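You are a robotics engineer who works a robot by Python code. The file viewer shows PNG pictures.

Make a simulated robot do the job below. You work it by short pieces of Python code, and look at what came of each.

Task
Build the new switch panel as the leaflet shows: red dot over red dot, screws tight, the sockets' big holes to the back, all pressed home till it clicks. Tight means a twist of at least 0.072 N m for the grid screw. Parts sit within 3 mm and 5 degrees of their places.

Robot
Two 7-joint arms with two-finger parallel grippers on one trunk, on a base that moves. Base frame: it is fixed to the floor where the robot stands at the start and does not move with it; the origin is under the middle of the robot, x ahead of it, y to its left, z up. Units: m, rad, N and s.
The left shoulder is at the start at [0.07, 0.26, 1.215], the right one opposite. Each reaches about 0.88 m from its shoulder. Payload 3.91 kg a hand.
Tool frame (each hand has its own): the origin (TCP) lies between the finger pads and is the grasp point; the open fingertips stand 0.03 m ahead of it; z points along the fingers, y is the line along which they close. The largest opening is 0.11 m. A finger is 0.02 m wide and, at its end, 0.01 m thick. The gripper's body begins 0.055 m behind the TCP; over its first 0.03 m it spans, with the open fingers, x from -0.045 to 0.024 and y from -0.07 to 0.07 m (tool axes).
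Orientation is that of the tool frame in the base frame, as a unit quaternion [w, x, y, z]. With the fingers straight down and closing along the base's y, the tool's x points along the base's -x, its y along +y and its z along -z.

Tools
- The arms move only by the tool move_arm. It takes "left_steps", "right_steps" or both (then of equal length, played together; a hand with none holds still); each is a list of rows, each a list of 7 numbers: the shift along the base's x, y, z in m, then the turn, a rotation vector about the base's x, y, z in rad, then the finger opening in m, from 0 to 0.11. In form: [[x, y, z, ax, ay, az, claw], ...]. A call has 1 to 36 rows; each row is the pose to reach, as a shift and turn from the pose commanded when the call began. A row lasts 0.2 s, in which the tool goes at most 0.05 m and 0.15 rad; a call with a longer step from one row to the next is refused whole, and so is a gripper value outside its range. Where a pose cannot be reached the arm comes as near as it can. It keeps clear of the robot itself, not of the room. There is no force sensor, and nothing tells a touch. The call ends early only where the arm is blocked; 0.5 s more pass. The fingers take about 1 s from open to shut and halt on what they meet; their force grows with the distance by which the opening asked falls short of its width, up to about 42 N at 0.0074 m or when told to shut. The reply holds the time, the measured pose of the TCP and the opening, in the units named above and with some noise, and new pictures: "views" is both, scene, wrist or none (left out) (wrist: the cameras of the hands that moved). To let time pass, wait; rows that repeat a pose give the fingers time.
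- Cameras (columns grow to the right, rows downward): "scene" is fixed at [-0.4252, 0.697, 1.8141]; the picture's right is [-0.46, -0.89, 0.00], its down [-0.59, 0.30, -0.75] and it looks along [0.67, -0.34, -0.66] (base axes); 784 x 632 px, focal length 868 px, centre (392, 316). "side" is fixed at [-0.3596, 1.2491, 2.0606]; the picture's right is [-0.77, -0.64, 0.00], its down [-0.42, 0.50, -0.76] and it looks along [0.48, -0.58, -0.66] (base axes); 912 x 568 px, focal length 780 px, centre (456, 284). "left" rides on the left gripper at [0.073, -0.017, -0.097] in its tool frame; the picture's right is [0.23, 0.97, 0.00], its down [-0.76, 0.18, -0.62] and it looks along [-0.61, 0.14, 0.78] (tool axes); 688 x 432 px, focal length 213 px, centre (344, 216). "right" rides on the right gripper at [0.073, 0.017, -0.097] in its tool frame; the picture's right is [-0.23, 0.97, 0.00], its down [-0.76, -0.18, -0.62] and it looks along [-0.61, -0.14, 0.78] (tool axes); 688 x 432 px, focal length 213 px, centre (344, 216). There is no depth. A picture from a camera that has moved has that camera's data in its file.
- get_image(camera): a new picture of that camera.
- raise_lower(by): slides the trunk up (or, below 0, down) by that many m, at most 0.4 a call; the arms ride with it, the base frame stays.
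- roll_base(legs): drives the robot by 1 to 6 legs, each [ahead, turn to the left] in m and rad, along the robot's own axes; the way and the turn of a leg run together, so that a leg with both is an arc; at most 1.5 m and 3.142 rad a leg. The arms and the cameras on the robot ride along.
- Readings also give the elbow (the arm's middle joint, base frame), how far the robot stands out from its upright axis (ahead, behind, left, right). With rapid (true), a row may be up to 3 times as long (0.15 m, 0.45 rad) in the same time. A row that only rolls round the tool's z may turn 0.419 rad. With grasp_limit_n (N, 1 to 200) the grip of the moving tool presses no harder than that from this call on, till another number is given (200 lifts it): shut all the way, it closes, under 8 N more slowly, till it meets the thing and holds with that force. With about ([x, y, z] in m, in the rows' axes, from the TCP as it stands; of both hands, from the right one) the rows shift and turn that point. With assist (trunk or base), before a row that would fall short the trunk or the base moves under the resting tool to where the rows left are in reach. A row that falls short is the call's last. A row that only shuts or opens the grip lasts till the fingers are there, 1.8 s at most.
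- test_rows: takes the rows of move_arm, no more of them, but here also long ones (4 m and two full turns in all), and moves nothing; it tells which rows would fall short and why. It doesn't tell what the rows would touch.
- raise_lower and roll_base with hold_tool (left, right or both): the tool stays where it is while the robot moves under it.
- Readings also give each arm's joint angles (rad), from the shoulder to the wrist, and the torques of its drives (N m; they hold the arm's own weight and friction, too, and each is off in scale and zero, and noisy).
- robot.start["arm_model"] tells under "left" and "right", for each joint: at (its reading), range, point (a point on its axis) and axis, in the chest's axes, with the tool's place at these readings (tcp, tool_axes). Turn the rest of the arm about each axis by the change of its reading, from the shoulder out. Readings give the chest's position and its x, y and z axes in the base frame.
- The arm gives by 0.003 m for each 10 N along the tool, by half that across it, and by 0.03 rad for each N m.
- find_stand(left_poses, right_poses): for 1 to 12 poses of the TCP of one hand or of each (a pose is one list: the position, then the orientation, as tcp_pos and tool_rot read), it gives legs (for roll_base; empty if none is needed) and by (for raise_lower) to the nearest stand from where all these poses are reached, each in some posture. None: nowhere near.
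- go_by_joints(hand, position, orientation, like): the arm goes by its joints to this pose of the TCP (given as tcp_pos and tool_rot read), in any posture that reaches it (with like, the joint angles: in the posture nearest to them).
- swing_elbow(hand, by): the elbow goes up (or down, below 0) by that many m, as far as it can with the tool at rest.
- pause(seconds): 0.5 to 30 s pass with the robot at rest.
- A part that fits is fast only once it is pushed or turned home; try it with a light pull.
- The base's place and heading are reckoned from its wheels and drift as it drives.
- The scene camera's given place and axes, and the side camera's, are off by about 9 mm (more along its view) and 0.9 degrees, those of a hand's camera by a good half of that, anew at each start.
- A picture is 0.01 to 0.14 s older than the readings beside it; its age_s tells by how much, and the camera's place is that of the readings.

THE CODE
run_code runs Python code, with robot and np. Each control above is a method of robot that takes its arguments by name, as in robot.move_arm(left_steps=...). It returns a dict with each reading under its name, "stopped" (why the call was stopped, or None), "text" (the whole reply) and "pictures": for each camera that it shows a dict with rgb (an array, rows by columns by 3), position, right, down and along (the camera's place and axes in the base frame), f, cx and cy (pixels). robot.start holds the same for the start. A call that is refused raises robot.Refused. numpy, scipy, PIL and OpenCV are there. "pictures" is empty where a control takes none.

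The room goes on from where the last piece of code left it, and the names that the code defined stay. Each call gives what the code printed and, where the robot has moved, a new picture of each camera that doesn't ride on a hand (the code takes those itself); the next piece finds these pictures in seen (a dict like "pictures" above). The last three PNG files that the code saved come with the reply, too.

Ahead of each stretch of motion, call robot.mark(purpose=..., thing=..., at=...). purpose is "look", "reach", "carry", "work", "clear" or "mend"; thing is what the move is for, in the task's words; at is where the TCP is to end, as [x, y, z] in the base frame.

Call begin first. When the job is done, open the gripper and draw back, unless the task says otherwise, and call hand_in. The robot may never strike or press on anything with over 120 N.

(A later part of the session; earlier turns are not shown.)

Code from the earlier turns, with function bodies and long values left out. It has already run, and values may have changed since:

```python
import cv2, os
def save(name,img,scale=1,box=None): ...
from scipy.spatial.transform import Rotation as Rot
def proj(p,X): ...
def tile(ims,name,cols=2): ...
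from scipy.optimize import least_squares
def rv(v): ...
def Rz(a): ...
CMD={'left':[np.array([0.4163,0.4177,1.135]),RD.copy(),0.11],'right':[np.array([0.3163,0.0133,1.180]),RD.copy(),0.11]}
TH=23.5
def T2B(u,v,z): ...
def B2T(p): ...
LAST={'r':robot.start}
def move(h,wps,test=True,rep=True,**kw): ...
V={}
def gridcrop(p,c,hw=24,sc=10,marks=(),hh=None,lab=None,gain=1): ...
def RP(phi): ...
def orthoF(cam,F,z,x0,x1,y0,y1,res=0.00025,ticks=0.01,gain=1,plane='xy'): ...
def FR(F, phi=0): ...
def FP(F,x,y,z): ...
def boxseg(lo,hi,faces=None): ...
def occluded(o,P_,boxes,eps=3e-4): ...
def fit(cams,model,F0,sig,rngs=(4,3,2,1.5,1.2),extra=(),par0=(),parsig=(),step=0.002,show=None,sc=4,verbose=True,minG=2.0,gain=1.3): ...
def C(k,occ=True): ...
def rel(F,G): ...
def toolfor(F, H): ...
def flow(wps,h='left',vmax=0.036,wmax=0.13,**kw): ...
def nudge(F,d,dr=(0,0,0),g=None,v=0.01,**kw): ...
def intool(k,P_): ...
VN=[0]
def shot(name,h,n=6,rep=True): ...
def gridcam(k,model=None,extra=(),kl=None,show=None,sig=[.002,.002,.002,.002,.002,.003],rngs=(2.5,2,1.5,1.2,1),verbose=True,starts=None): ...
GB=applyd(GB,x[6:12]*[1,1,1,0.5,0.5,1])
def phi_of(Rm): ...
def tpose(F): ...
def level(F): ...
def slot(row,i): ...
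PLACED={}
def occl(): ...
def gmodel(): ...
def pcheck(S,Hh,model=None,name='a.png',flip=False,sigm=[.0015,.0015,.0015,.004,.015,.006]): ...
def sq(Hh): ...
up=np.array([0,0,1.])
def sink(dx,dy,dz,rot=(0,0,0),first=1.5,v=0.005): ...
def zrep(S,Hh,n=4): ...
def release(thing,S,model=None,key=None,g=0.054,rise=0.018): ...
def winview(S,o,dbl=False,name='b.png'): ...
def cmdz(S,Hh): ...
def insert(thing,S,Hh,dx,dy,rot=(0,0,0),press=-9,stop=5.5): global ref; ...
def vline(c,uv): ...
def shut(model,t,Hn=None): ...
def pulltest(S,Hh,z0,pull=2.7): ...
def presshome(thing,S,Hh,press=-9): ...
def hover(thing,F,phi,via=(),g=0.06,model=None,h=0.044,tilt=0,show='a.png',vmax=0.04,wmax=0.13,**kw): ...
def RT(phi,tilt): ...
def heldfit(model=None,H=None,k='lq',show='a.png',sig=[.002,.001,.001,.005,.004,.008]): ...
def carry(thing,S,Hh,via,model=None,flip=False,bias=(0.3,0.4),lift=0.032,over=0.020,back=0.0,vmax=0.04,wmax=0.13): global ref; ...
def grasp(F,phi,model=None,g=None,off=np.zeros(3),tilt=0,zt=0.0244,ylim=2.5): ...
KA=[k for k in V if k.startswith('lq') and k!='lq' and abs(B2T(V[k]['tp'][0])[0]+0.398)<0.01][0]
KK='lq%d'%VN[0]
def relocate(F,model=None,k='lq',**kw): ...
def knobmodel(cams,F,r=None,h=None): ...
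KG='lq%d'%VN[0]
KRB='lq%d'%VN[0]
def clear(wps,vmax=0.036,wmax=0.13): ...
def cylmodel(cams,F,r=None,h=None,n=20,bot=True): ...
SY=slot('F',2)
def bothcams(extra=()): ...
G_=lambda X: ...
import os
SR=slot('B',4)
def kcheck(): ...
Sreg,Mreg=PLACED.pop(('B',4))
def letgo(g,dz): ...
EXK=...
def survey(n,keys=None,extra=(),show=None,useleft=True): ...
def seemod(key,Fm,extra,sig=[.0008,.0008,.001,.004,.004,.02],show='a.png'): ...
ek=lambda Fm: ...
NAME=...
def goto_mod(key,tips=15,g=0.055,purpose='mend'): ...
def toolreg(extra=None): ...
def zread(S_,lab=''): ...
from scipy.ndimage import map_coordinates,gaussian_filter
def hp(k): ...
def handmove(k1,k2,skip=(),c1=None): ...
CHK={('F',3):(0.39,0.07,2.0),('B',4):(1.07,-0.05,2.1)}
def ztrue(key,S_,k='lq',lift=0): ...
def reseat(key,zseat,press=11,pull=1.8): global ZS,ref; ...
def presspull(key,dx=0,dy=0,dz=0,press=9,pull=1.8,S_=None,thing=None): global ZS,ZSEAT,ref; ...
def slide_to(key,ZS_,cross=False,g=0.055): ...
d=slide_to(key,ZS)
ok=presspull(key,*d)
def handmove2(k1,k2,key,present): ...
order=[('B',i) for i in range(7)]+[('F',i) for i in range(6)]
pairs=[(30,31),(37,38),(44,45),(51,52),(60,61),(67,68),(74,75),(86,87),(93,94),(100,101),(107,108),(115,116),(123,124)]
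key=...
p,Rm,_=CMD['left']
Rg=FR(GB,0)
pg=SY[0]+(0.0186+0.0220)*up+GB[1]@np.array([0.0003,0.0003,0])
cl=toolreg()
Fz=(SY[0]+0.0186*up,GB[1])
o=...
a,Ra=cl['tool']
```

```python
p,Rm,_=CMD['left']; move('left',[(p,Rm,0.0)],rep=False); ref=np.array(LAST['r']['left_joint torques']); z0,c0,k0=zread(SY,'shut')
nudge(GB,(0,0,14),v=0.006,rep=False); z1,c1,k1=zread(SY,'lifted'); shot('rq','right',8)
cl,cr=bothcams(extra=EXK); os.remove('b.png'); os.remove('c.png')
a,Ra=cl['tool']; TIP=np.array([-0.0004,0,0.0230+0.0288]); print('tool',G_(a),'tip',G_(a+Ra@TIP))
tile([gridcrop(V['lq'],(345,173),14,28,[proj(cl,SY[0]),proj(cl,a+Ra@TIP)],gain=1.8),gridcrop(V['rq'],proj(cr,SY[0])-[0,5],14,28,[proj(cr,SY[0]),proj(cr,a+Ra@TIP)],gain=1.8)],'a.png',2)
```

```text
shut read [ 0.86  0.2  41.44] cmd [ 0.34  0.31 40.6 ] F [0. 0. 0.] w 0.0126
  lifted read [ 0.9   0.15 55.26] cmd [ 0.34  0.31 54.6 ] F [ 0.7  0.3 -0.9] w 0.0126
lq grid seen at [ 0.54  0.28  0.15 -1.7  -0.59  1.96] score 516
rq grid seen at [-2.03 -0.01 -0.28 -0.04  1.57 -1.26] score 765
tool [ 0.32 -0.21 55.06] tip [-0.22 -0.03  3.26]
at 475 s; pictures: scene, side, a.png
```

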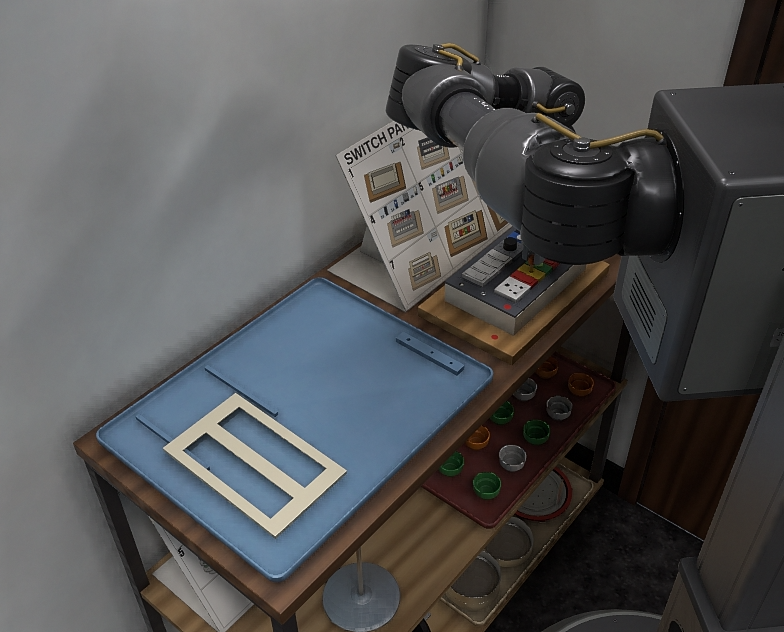

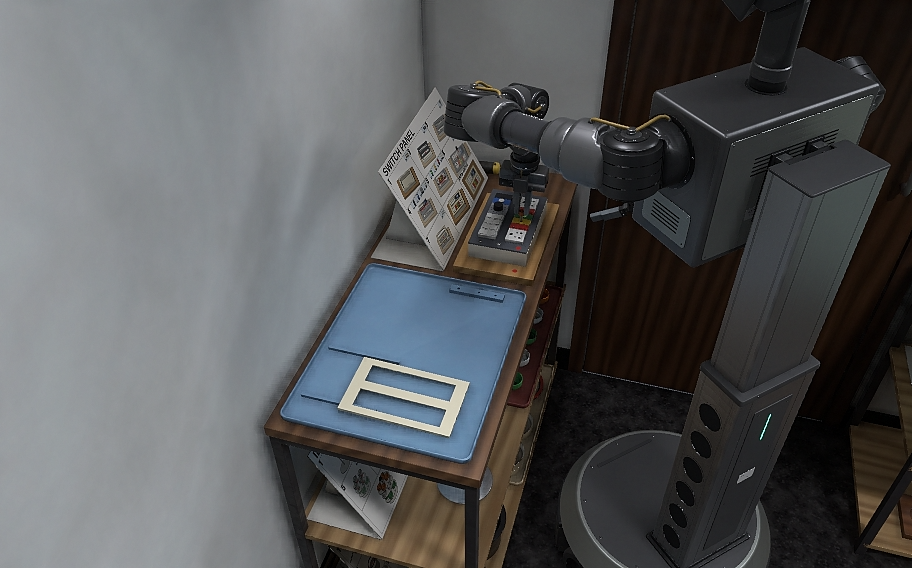

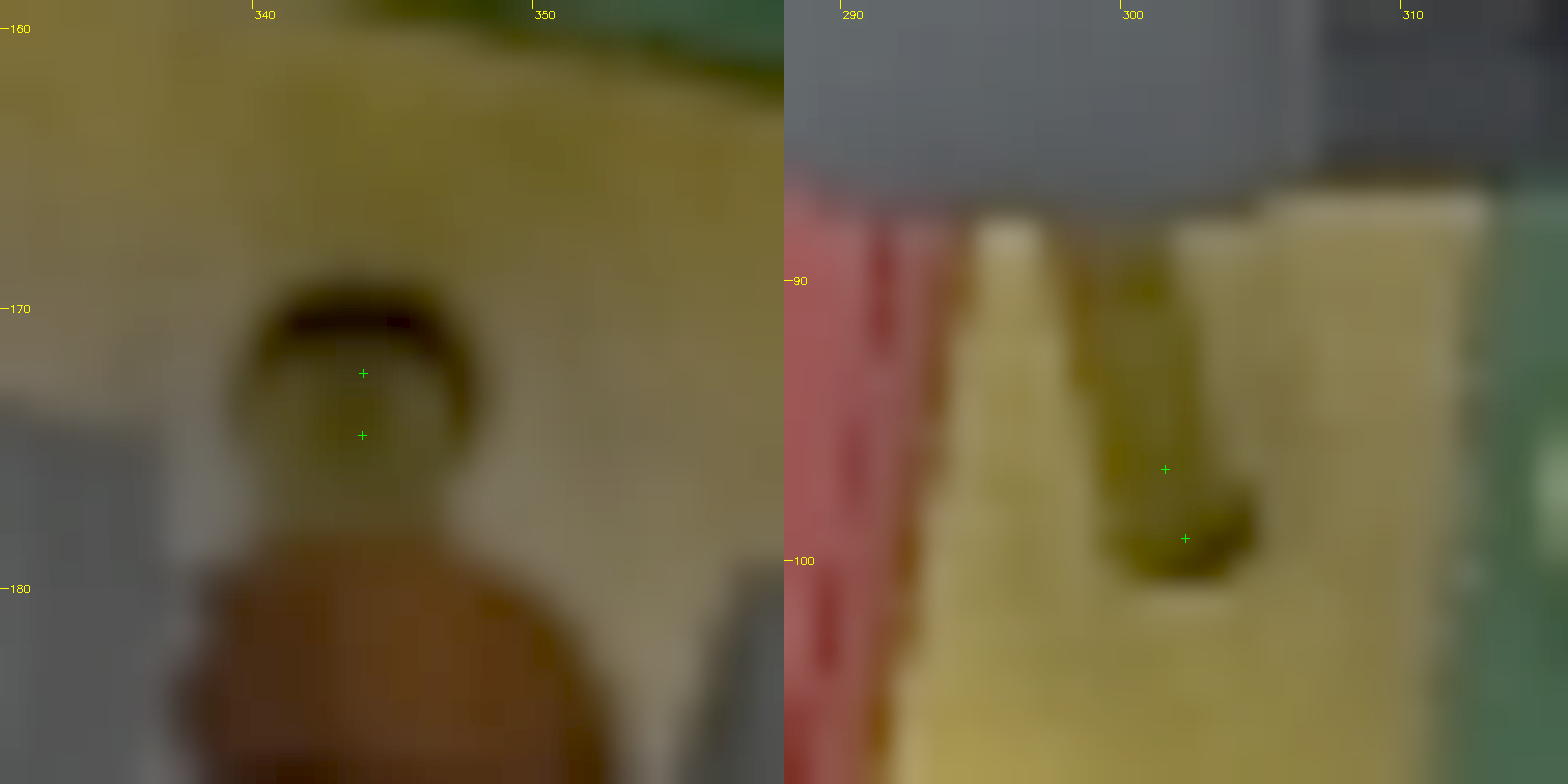

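```python
nudge(GB,(0.1,0,-11),v=0.006,rep=False); z0,c0,k0=zread(SY,'lowered'); assert z0-c0<3
ref=np.array(LAST['r']['left_joint torques'])
robot.mark(purpose='work',thing='fuse',at=[float(x) for x in SY[0]+0.0342*up])
nudge(GB,(0,0,34.2-10-c0),v=0.005,rep=False); z1,c1,k1=zread(SY,'pressed'); zc=ztrue(('F',2),SY); print('cam',zc)
zs=(2*zc+z1)/3; assert zs<35.3
nudge(GB,(0,0,zs+1.7-c1),v=0.006,rep=False); z2,c2,k2=zread(SY,'pulled'); ZS=zs-c2
print('rose',handmove(k1,k2,[('F',2)]))
tile([gridcrop(V[k],(344,184),30,10,hh=30,gain=1.8,lab=l) for k,l in((k1,'pressed'),(k2,'pulled'))],'a.png',2)
```

```text
lowered read [ 0.99 -0.41 44.37] cmd [ 0.44  0.31 43.6 ] F [-0.5  1.4  2.6] w 0.0123
  pressed read [ 0.92 -0.65 33.58] cmd [ 0.44  0.31 24.2 ] F [ 2.3  0.2 18.6] w 0.0123
cam 34.040540104535935
  pulled read [ 1.35  0.72 34.63] cmd [ 0.44  0.31 35.59] F [ 0.2 -2.5 -4. ] w 0.0123
rose [ 0.11  0.27  0.21 -8.22  3.37 -1.7 ]
at 477 s; pictures: scene, side, a.png
```

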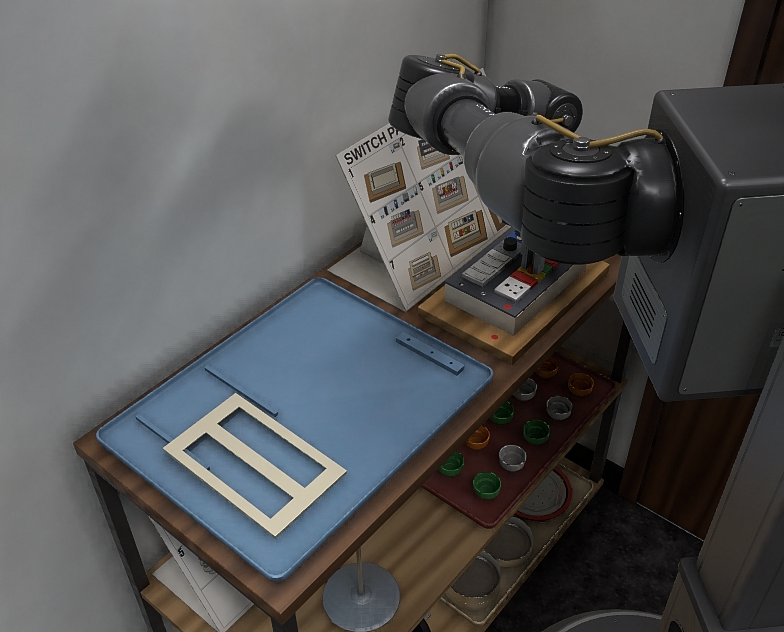

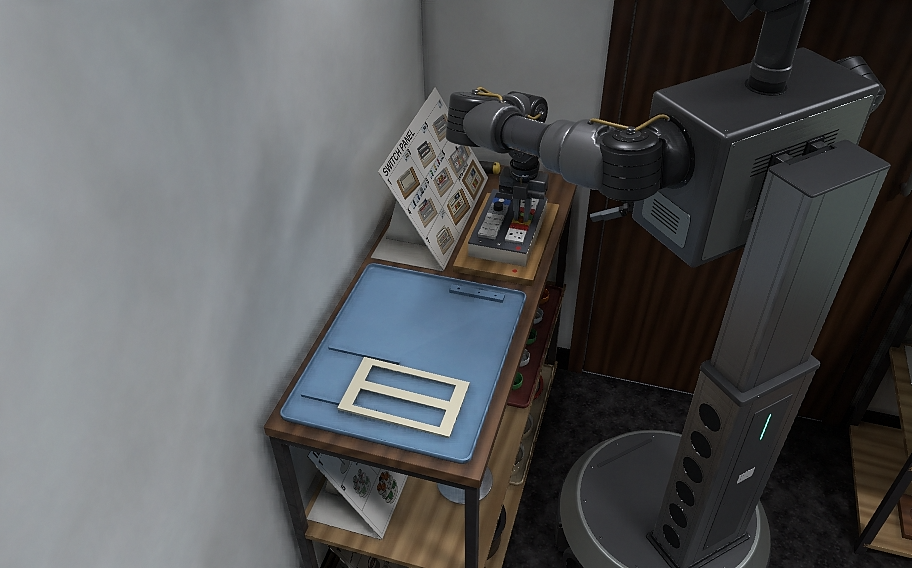

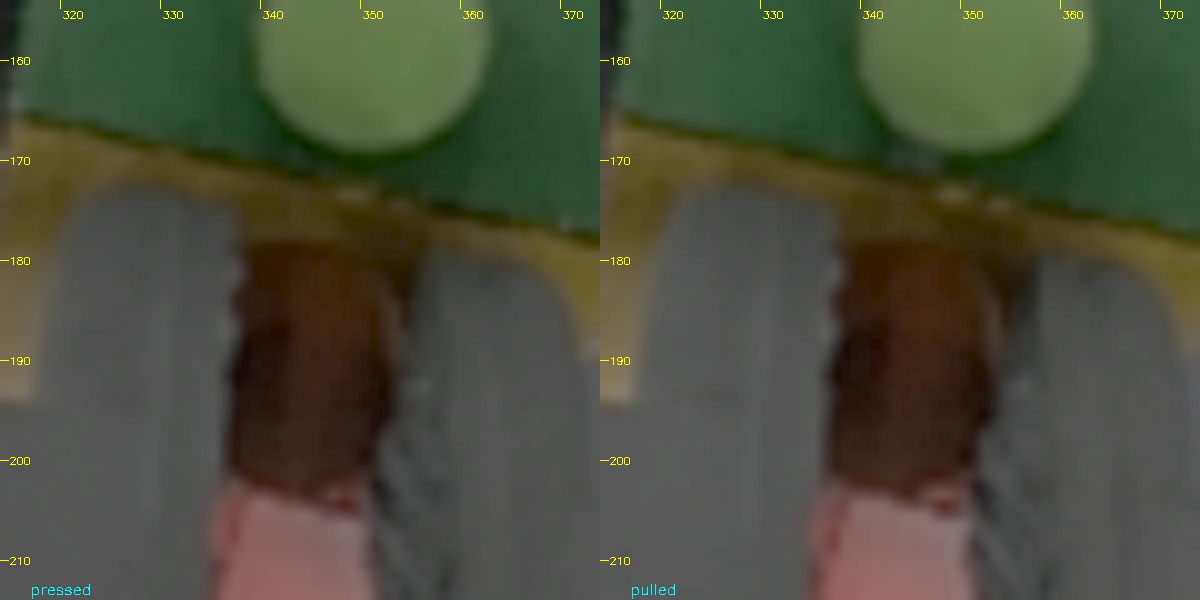

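```python
CV=T2B(-0.315,0.568,0.836); ks=[]
for k,p in V.items():
    if not isinstance(p,dict) or p.get('cam') not in('left',) or k in('lq',): continue
    try: c=C(k)
    except Exception as e: continue
    Q=np.array([T2B(u,v,0.836) for u in np.linspace(-0.388,-0.242,7) for v in np.linspace(0.451,0.685,11)])
    z=(Q-c['position'])@c['along']; uv=proj(c,Q); ok=(z>0)&(uv[:,0]>0)&(uv[:,0]<688)&(uv[:,1]>0)&(uv[:,1]<432)&~occluded(c['position'],Q,c['occ'])
    d=np.linalg.norm(c['position']-CV)
    if ok.mean()>0.3 and d<0.36: print(k,round(d,3),round(ok.mean(),2),np.round(B2T(c['position']),3)); ks.append(k)
print(KA,KK,KG,KRB)
```

```text
l3 0.345 0.66 [-0.083  0.606  1.089]
lq39 0.251 0.62 [-0.321  0.758  1.   ]
lq40 0.242 0.55 [-0.322  0.765  0.976]
lq41 0.242 0.55 [-0.323  0.766  0.975]
lq69 0.239 0.38 [-0.491  0.591  0.997]
lq76 0.26 0.31 [-0.133  0.674  0.988]
lq134 0.149 0.47 [-0.338  0.563  0.983]
lq135 0.125 0.45 [-0.337  0.562  0.959]
lq136 0.124 0.44 [-0.337  0.562  0.958]
lq39 lq69 lq102 lq109
at 477 s; pictures: none, as the robot has not moved
```

```python
g_=lambda k,gm=1.5:(255*(V[k]['rgb']/255.)**(1/gm)).astype(np.uint8)
save('a.png',g_('lq39'),2.4,box=(100,0,688,300)); save('b.png',g_('lq135'),2.3,box=(0,0,688,230)); tile([g_('lq69'),g_('lq109'),g_('lq102'),g_('l3')],'c.png',2)
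```

```text
at 477 s; pictures: a.png, b.png, c.png
```

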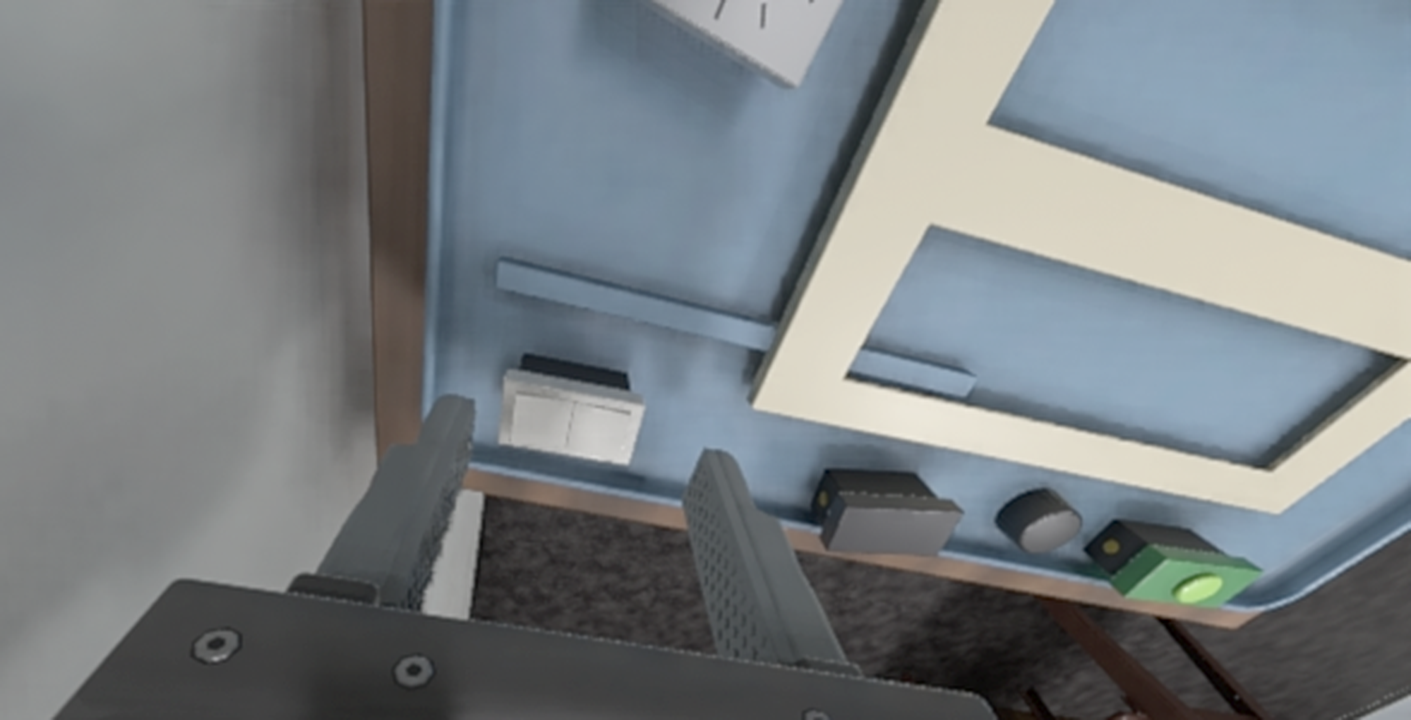

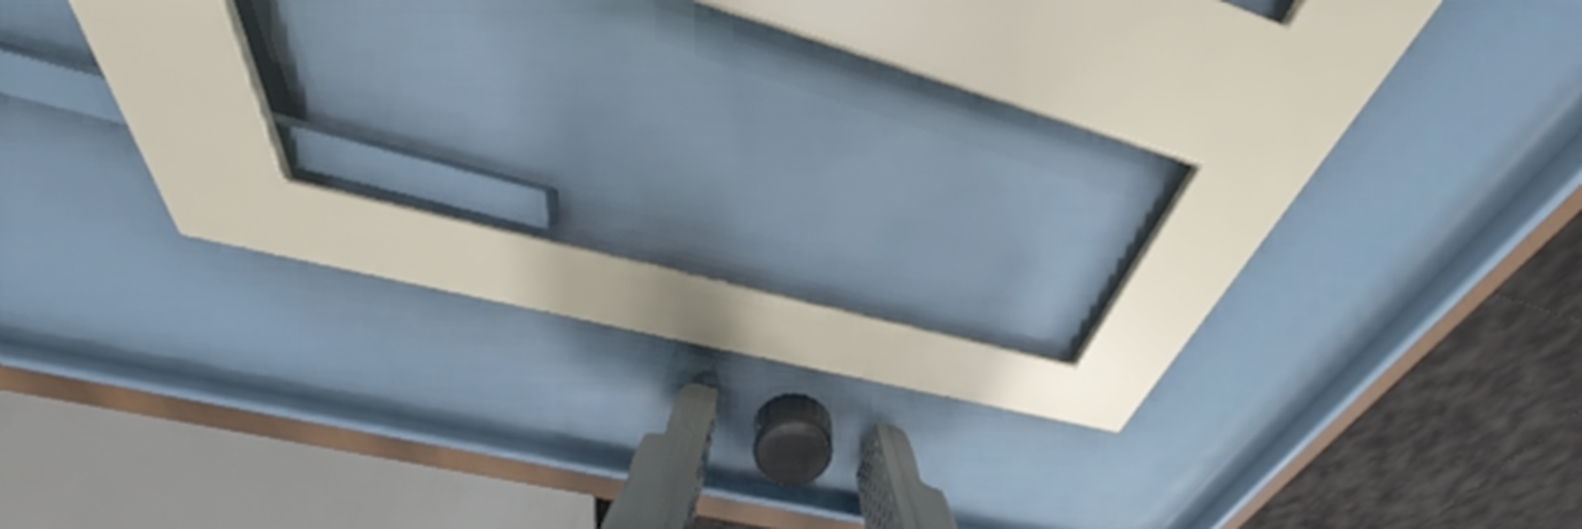

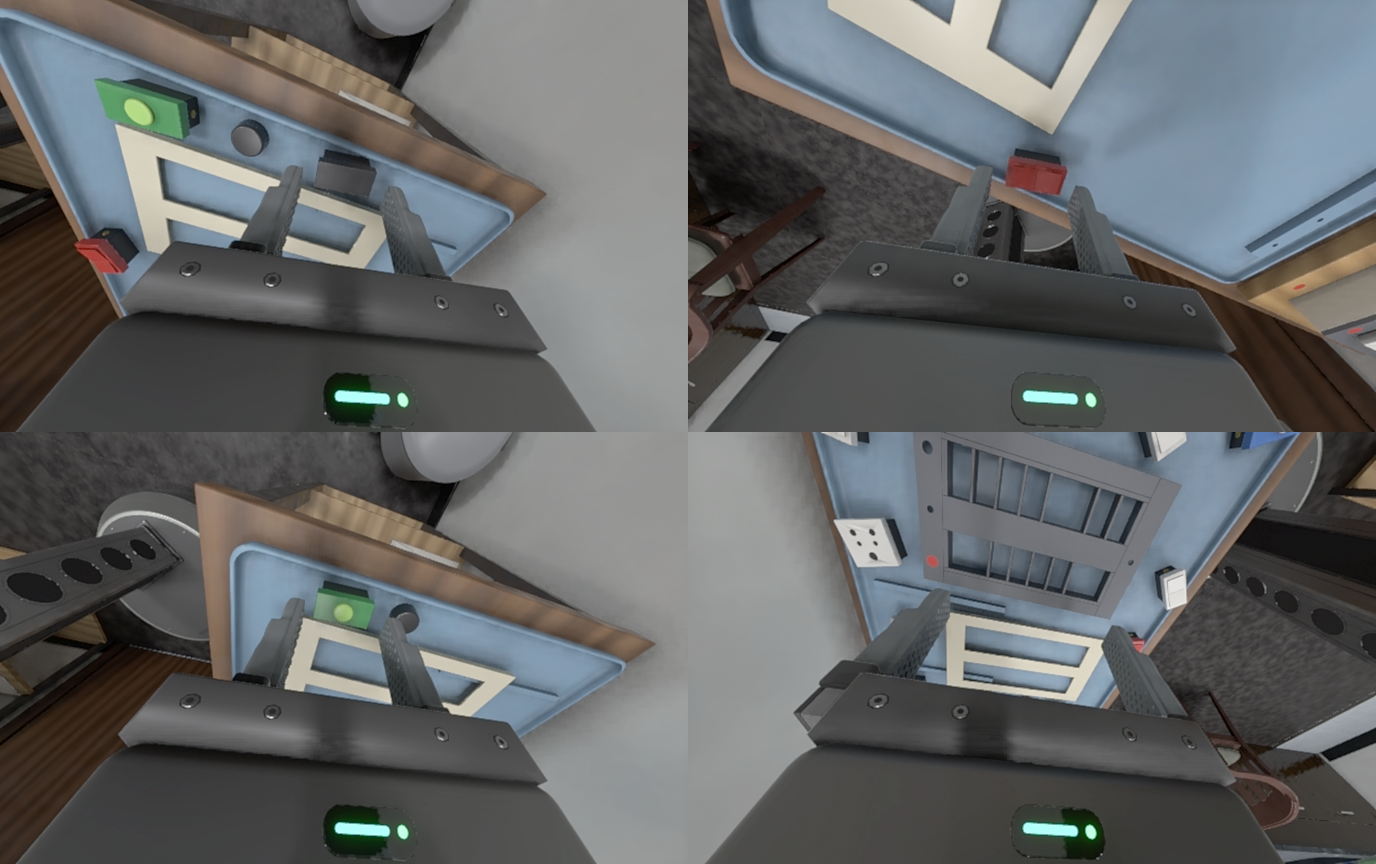

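```python
def covermodel(par0,bottom=True):
    def m(par=()):
        L,W,wx,y1,y2,t=par if len(par) else par0
        S_=boxseg((-L,-W,-t),(L,W,0),'top')+boxseg((-wx,y1,-t),(wx,y2,0),'top')+boxseg((-wx,-y2,-t),(wx,-y1,0),'top')
        if bottom: S_+=boxseg((-L,-W,-t),(L,W,0),'bot')+boxseg((-wx,y1,-t),(wx,y2,0),'bot')+boxseg((-wx,-y2,-t),(wx,-y1,0),'bot')
        e=0.0002
        B=[((-L+e,-y1+e,-t+e),(L-e,y1-e,-e)),((-L+e,y2+e,-t+e),(L-e,W-e,-e)),((-L+e,-W+e,-t+e),(L-e,-y2-e,-e)),((-L+e,-W+e,-t+e),(-wx-e,W-e,-e)),((wx+e,-W+e,-t+e),(L-e,W-e,-e))]
        return S_,B
    return m
P0=(0.1175,0.0726,0.092,0.0113,0.0565,0.004)
cs=[T2B(-0.241,0.684,0.842),T2B(-0.243,0.451,0.831),T2B(-0.388,0.452,0.831),T2B(-0.387,0.686,0.842)]
ex=(cs[0]+cs[3]-cs[1]-cs[2]); ex/=np.linalg.norm(ex); ey=(cs[2]+cs[3]-cs[0]-cs[1]); ey-=ex*(ey@ex); ey/=np.linalg.norm(ey)
FC=(np.mean(cs,0),np.stack([ex,ey,np.cross(ex,ey)],1))
cams=[C(k) for k in ['lq39','lq40','lq69','lq109','lq134','lq135','lq76','lq102']]
o=fit(cams,covermodel(P0,False),FC,[.003,.003,.003,.02,.02,.02],par0=P0,parsig=(.002,.002,.002,.002,.002,1e-5),rngs=(6,4,3,2,1.5,1.2),step=0.003,sc=2,gain=1.2)
FC=o['F']; PC=o['par']; print(B2T(FC[0]),np.round(Rz(90-TH)@FC[1],4))
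tile([o['ims'][i] for i in (0,2,3,5)],'a.png',1)
```

```text
fit d [-0.17 -0.11 -0.39 -1.31 15.22  0.22] sd [0.04 0.02 0.05 0.96 0.49 0.33] par [117.51  73.01  92.42  11.04  56.84   4.  ] n [(328, 556), (295, 556), (209, 209), (116, 556), (211, 556), (145, 556), (180, 556), (154, 154)] mad [0.18, 0.09, 0.15, 0.13, 0.21, 0.78, 0.17, 0.46]
[-0.3146  0.5681  0.8361] [[ 0.0062 -1.     -0.0017]
 [ 0.9995  0.0063 -0.0318]
 [ 0.0318 -0.0015  0.9995]]
at 477 s; pictures: a.png
```

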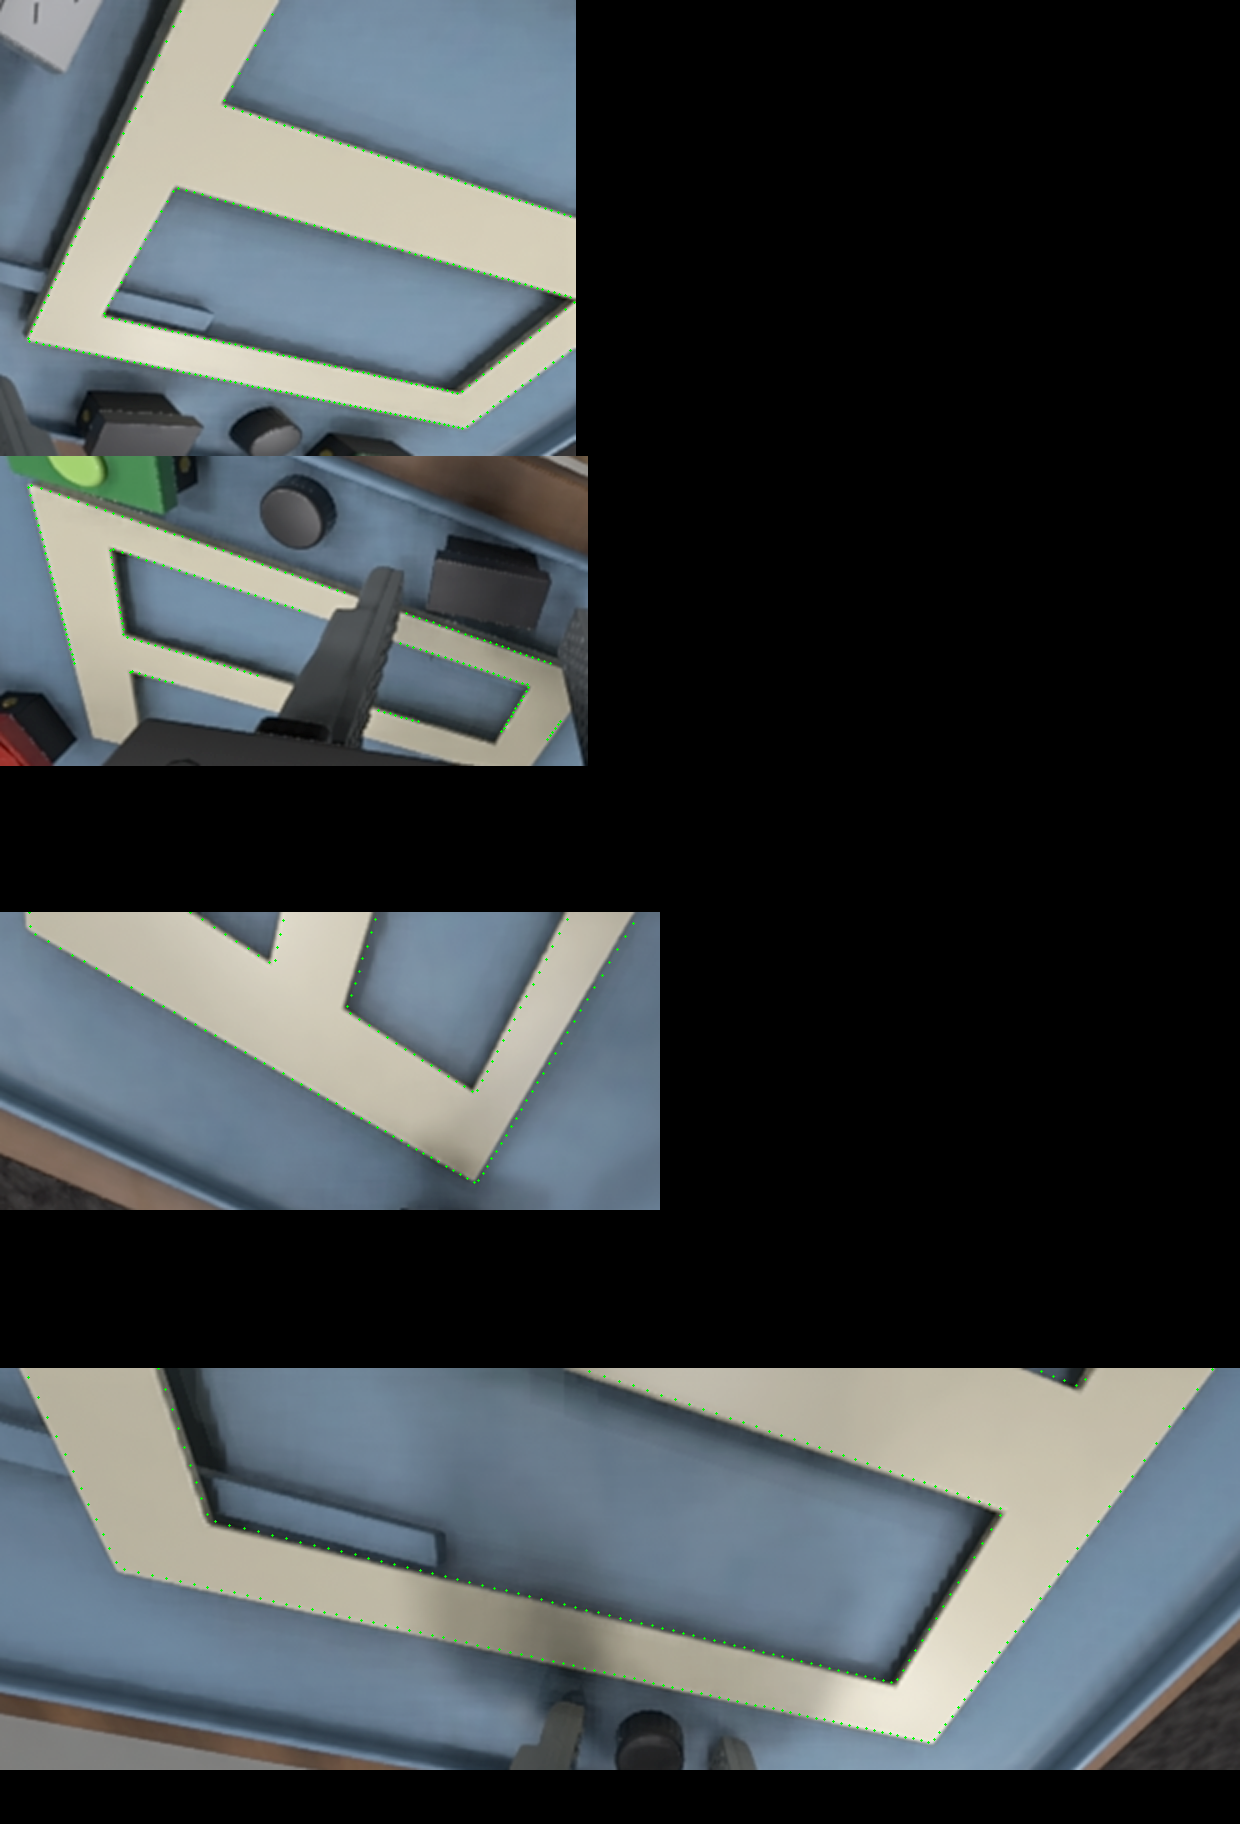

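```python
L_,W_,wx,y1,y2,_=PC
ims=[]
def side(k,plane,val,a0,a1,lab):
    c=C(k); oo=fit([c],covermodel(PC,False),FC,[.001,.001,.001,.003,.003,.004],rngs=(2,1.5,1.2),step=0.003,verbose=False)
    im=orthoF(c,oo['F'],val,a0,a1,-0.016,0.005,res=0.00012,ticks=0.005,gain=1.6,plane=plane); cv2.putText(im,lab,(200,40),0,0.6,(255,0,0),2); ims.append(im)
side('lq39','yz',L_,-0.075,0.075,'far end outer')
side('lq69','xz',W_,-0.12,0.03,'left outer (near part)')
side('lq102','xz',W_,-0.03,0.12,'left outer (far part)')
side('lq76','xz',-W_,-0.03,0.12,'right outer')
side('lq69','xz',y1,-0.1,0.05,'bar left face')
side('lq39','yz',-wx,-0.075,0.075,'near window end')
side('lq135','yz',wx,-0.075,0.075,'far window end')
tile(ims,'a.png',1)
```

```text
at 477 s; pictures: a.png
```

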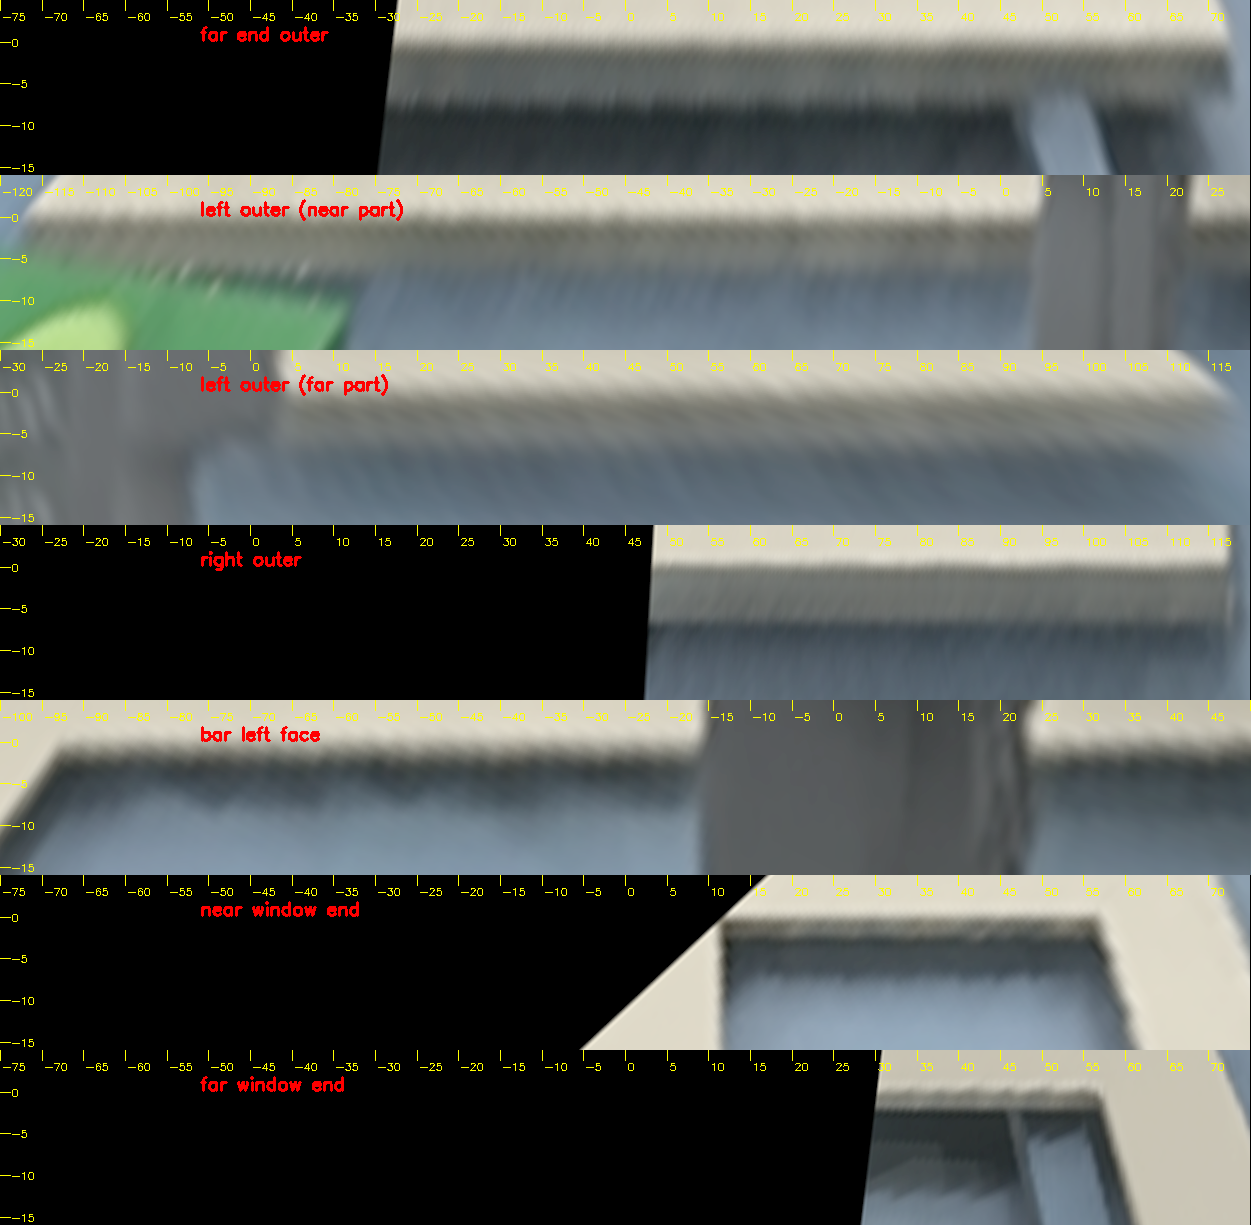

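```python
HC=(np.array([-0.0065,0,0.0252]),np.diag([1.,-1,-1]))
pg,Rg=toolfor(FC,HC); print(B2T(pg),phi_of(Rg) if callable(phi_of) else '')
robot.mark(purpose='clear',thing='fuse',at=[float(x) for x in CMD['left'][0]+0.022*up])
letgo(0.026,ZS-1.0); p,Rm,_=CMD['left']
n_=-Rg[:,2]
wps=[(p+0.022*up,Rm,0.028,0.014),(T2B(0.13,0.485,0.957),RP(12),0.034),(T2B(-0.1,0.54,0.937),RP(52),0.04),(pg+0.046*n_+T2B(0.03,-0.004,0),RP(86),0.04),(pg+0.032*n_,Rg,0.04),(pg+0.017*n_,Rg,0.04,0.012)]
w,lf=clear(wps,0.044,0.13); assert w>0.007 and lf>0.012
robot.mark(purpose='reach',thing='cover',at=[float(x) for x in pg])
r=flow(wps,vmax=0.044)
shot('lq','left',8); c=C('lq'); CM=covermodel(PC,False)
o=fit([c],CM,FC,[.002,.002,.002,.005,.008,.01],rngs=(4,3,2,1.5,1.2),step=0.002,sc=2,gain=1.2,show='a.png'); F1=o['F']
print(np.round(B2T(F1[0]),4),np.round(Rz(90-TH)@F1[1],4),'in tool',np.round(intool('lq',F1[0])*1e3,2))
shot('rq','right',8); cr=gridcam('rq',model=gmodel(),extra=[(F,np.array(lo)+.0004,np.array(hi)-.0004) for F,lo,hi in occl()]+EXK,sig=[.002,.001,.001,.002,.002,.003]); cr['occ']=[]
Fz=(SY[0]+0.0114*up,GB[1]); o=fit([cr],cylmodel([cr],Fz),Fz,[.0003,.0002,.004,.002,.002,1e-4],par0=(0.0072,0.0114),parsig=(.0001,.0003),rngs=(3,2,1.5,1.2,1),step=0.0007,sc=14,gain=1.2); print('fuse top',G_(o['F'][0]))
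Fz=(SR[0]+0.014*up,GB[1]); o=fit([cr],cylmodel([cr],Fz),Fz,[.0003,.0002,.004,.002,.002,1e-4],par0=(0.0118,0.014),parsig=(.0001,.0003),rngs=(3,2,1.5,1.2,1),step=0.0007,sc=14,gain=1.2); print('knob top',np.round(GB[1].T@(o['F'][0]-SR[0])*1e3,2))
uv=proj(cr,GB[0]); save('b.png',V['rq'],6,box=(int(uv[0])-105,int(uv[1])-50,int(uv[0])+110,int(uv[1])+65)); KPRE='rq%d'%VN[0]
```

```text
[-0.3146  0.5738  0.8615] 89.64385031722387
opened to 0.0265
rows 17 wall mm 152.8 leaflet mm 108.3
left t 482.3 stop None pos [0.4    0.5164 0.8789] err mm [-0.2 -0.8  0.4] rot err mrad [ 2.  -4.2  1.1] grip 0.0391 q [1.079, 1.632, -2.023, 1.733, -0.604, -0.129, -0.747]
lq tool-cmd mm [ 0.4  -0.71  1.58] mrad [ 2.8 -7.1  1.4] meas-cam [-1.26 -0.08 -2.32]
fit d [ 0.63 -0.97  0.46 -2.51 -4.13  0.36] sd [0.05 0.04 0.1  1.5  1.62 0.5 ]  n [(454, 542)] mad [0.1]
[-0.3137  0.5687  0.8366] [[ 0.0058 -1.     -0.0042]
 [ 0.9993  0.006  -0.036 ]
 [ 0.036  -0.004   0.9993]] in tool [-6.34  0.14 43.27]
rq grid seen at [-1.32  1.05  0.38  0.17  1.52 -1.04] score 881
fit d [-0.16 -0.02  0.51  0.04  0.05  0.  ] sd [0.14 0.2  0.3  2.   2.   0.1 ] par [ 7.21 11.39] n [(56, 56)] mad [0.14]
fuse top [-0.15 -0.01 11.91]
fit d [-0.04  0.01  0.74 -0.1   0.02  0.  ] sd [0.12 0.2  0.2  1.99 1.99 0.1 ] par [11.75 13.97] n [(93, 94)] mad [0.08]
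knob top [-0.02  0.01 14.74]
at 482 s; pictures: scene, side, a.png, b.png
```

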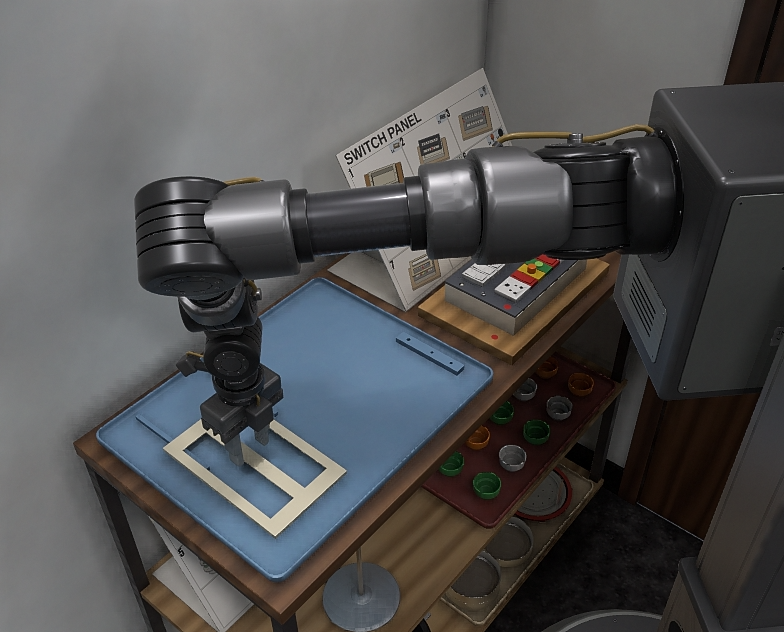

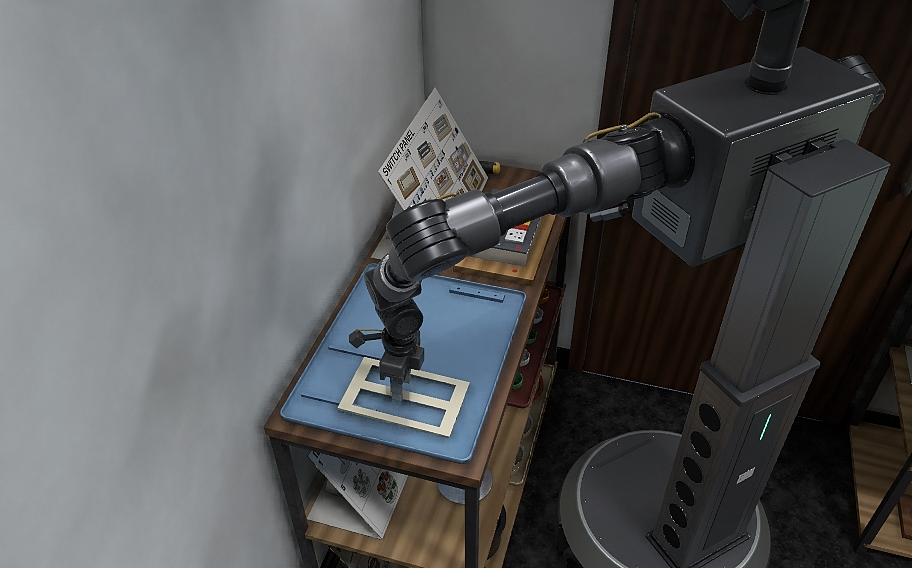

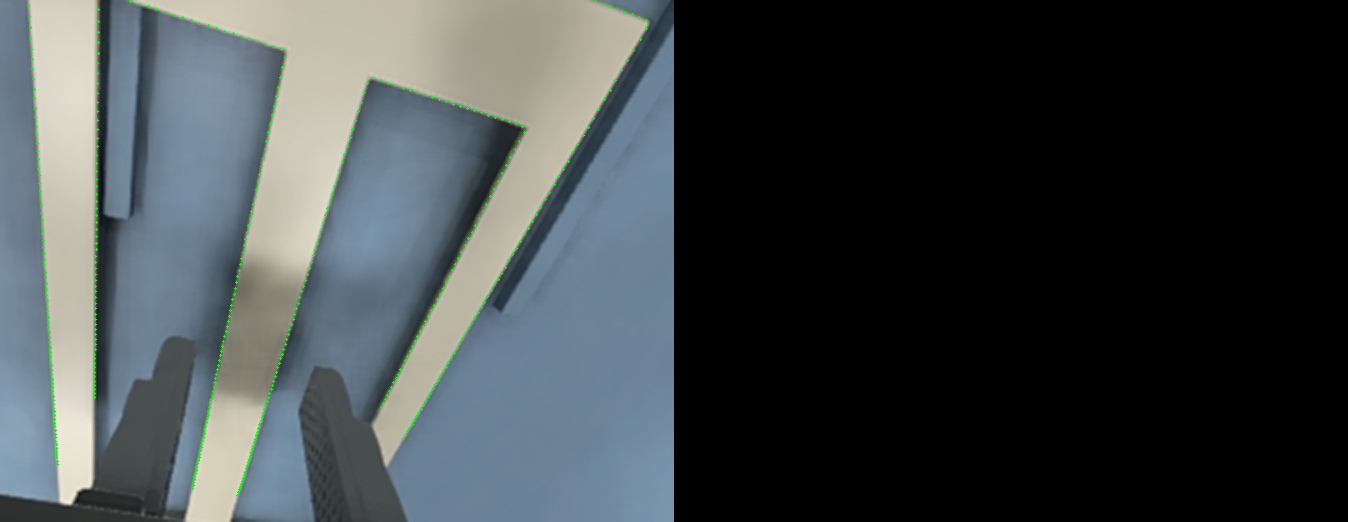

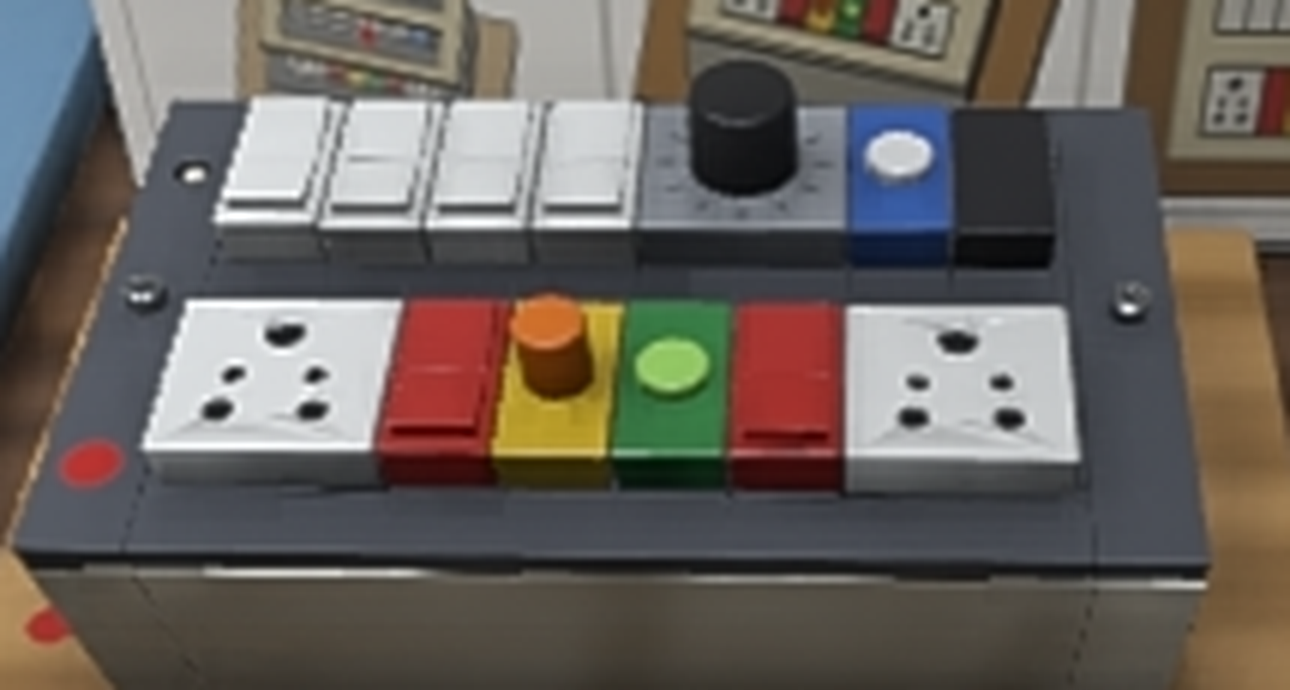

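```python
a,Ra=C('lq')['tool']; print(np.round(Rot.from_matrix(Ra.T@F1[1]@HC[1].T).as_rotvec()*1e3,1))
F2=((FC[0]+F1[0])/2,rv(Rot.from_matrix(F1[1]@FC[1].T).as_rotvec()/2)@FC[1]); pg,Rg=toolfor(F2,HC)
move('left',[(pg-0.0007*up,Rg,CMD['left'][2],0.008)])
shot('lq','left',8); c=C('lq')
o=fit([c],CM,F2,[.002,.002,.002,.004,.004,.01],rngs=(3,2,1.5,1.2),step=0.002,sc=2,gain=1.2); F3=o['F']; a,Ra=c['tool']
print('in tool',np.round(intool('lq',F3[0])*1e3,2),np.round(Rot.from_matrix(Ra.T@F3[1]@HC[1].T).as_rotvec()*1e3,1))
tile([o['ims'][0],gridcrop(V['lq'],(344,185),44,7,hh=36,gain=1.3)],'a.png',2)
for k in ['lq147','lq151','lq152']:
    c=C(k); 
    oo=fit([c],Mreg,SR,[.002,.002,.002,.002,.002,.01],rngs=(2.5,2,1.5,1.2,1),step=0.001,extra=[(F,lo,hi) for kk,(F,m) in PLACED.items() if kk!=('B',4) for lo,hi in m()[1]]+EXK,verbose=False); Fr=oo['F']
    Fz=(FP(Fr,0,0,0.014),Fr[1]); o2=fit([c],cylmodel([c],Fz,n=24),Fz,[.0001,.0003,.002,.002,.002,1e-4],par0=(0.0118,0.014),parsig=(.0001,.0002),rngs=(2,1.5,1.2,1),step=0.0007,verbose=False); print(k,'knob over regulator',np.round(rel(o2['F'],Fr)[0],2))
```

```text
[-2.3 -3.5  1. ]
left t 483.3 stop None pos [0.3997 0.5174 0.8618] err mm [-1.4  0.4  0.8] rot err mrad [ 0.3 -2.2  0.5] grip 0.0391 q [1.042, 1.585, -2.054, 1.691, -0.536, -0.119, -0.738]
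lq tool-cmd mm [-0.88 -0.09  0.53] mrad [ 1.  -2.2 -0.5] meas-cam [-1.14  0.94  0.44]
fit d [-0.24  0.07  0.07 -1.44  0.17 -0.33] sd [0.05 0.04 0.09 1.23 1.48 0.63]  n [(410, 511)] mad [0.12]
in tool [-5.95  0.19 24.98] [-1.5 -2.6 -0.1]
lq147 knob over regulator [-0.01 -0.07 13.62]
lq151 knob over regulator [-0.01 -0.04 13.6 ]
lq152 knob over regulator [-0.   -0.07 13.68]
at 483 s; pictures: scene, side, a.png
```

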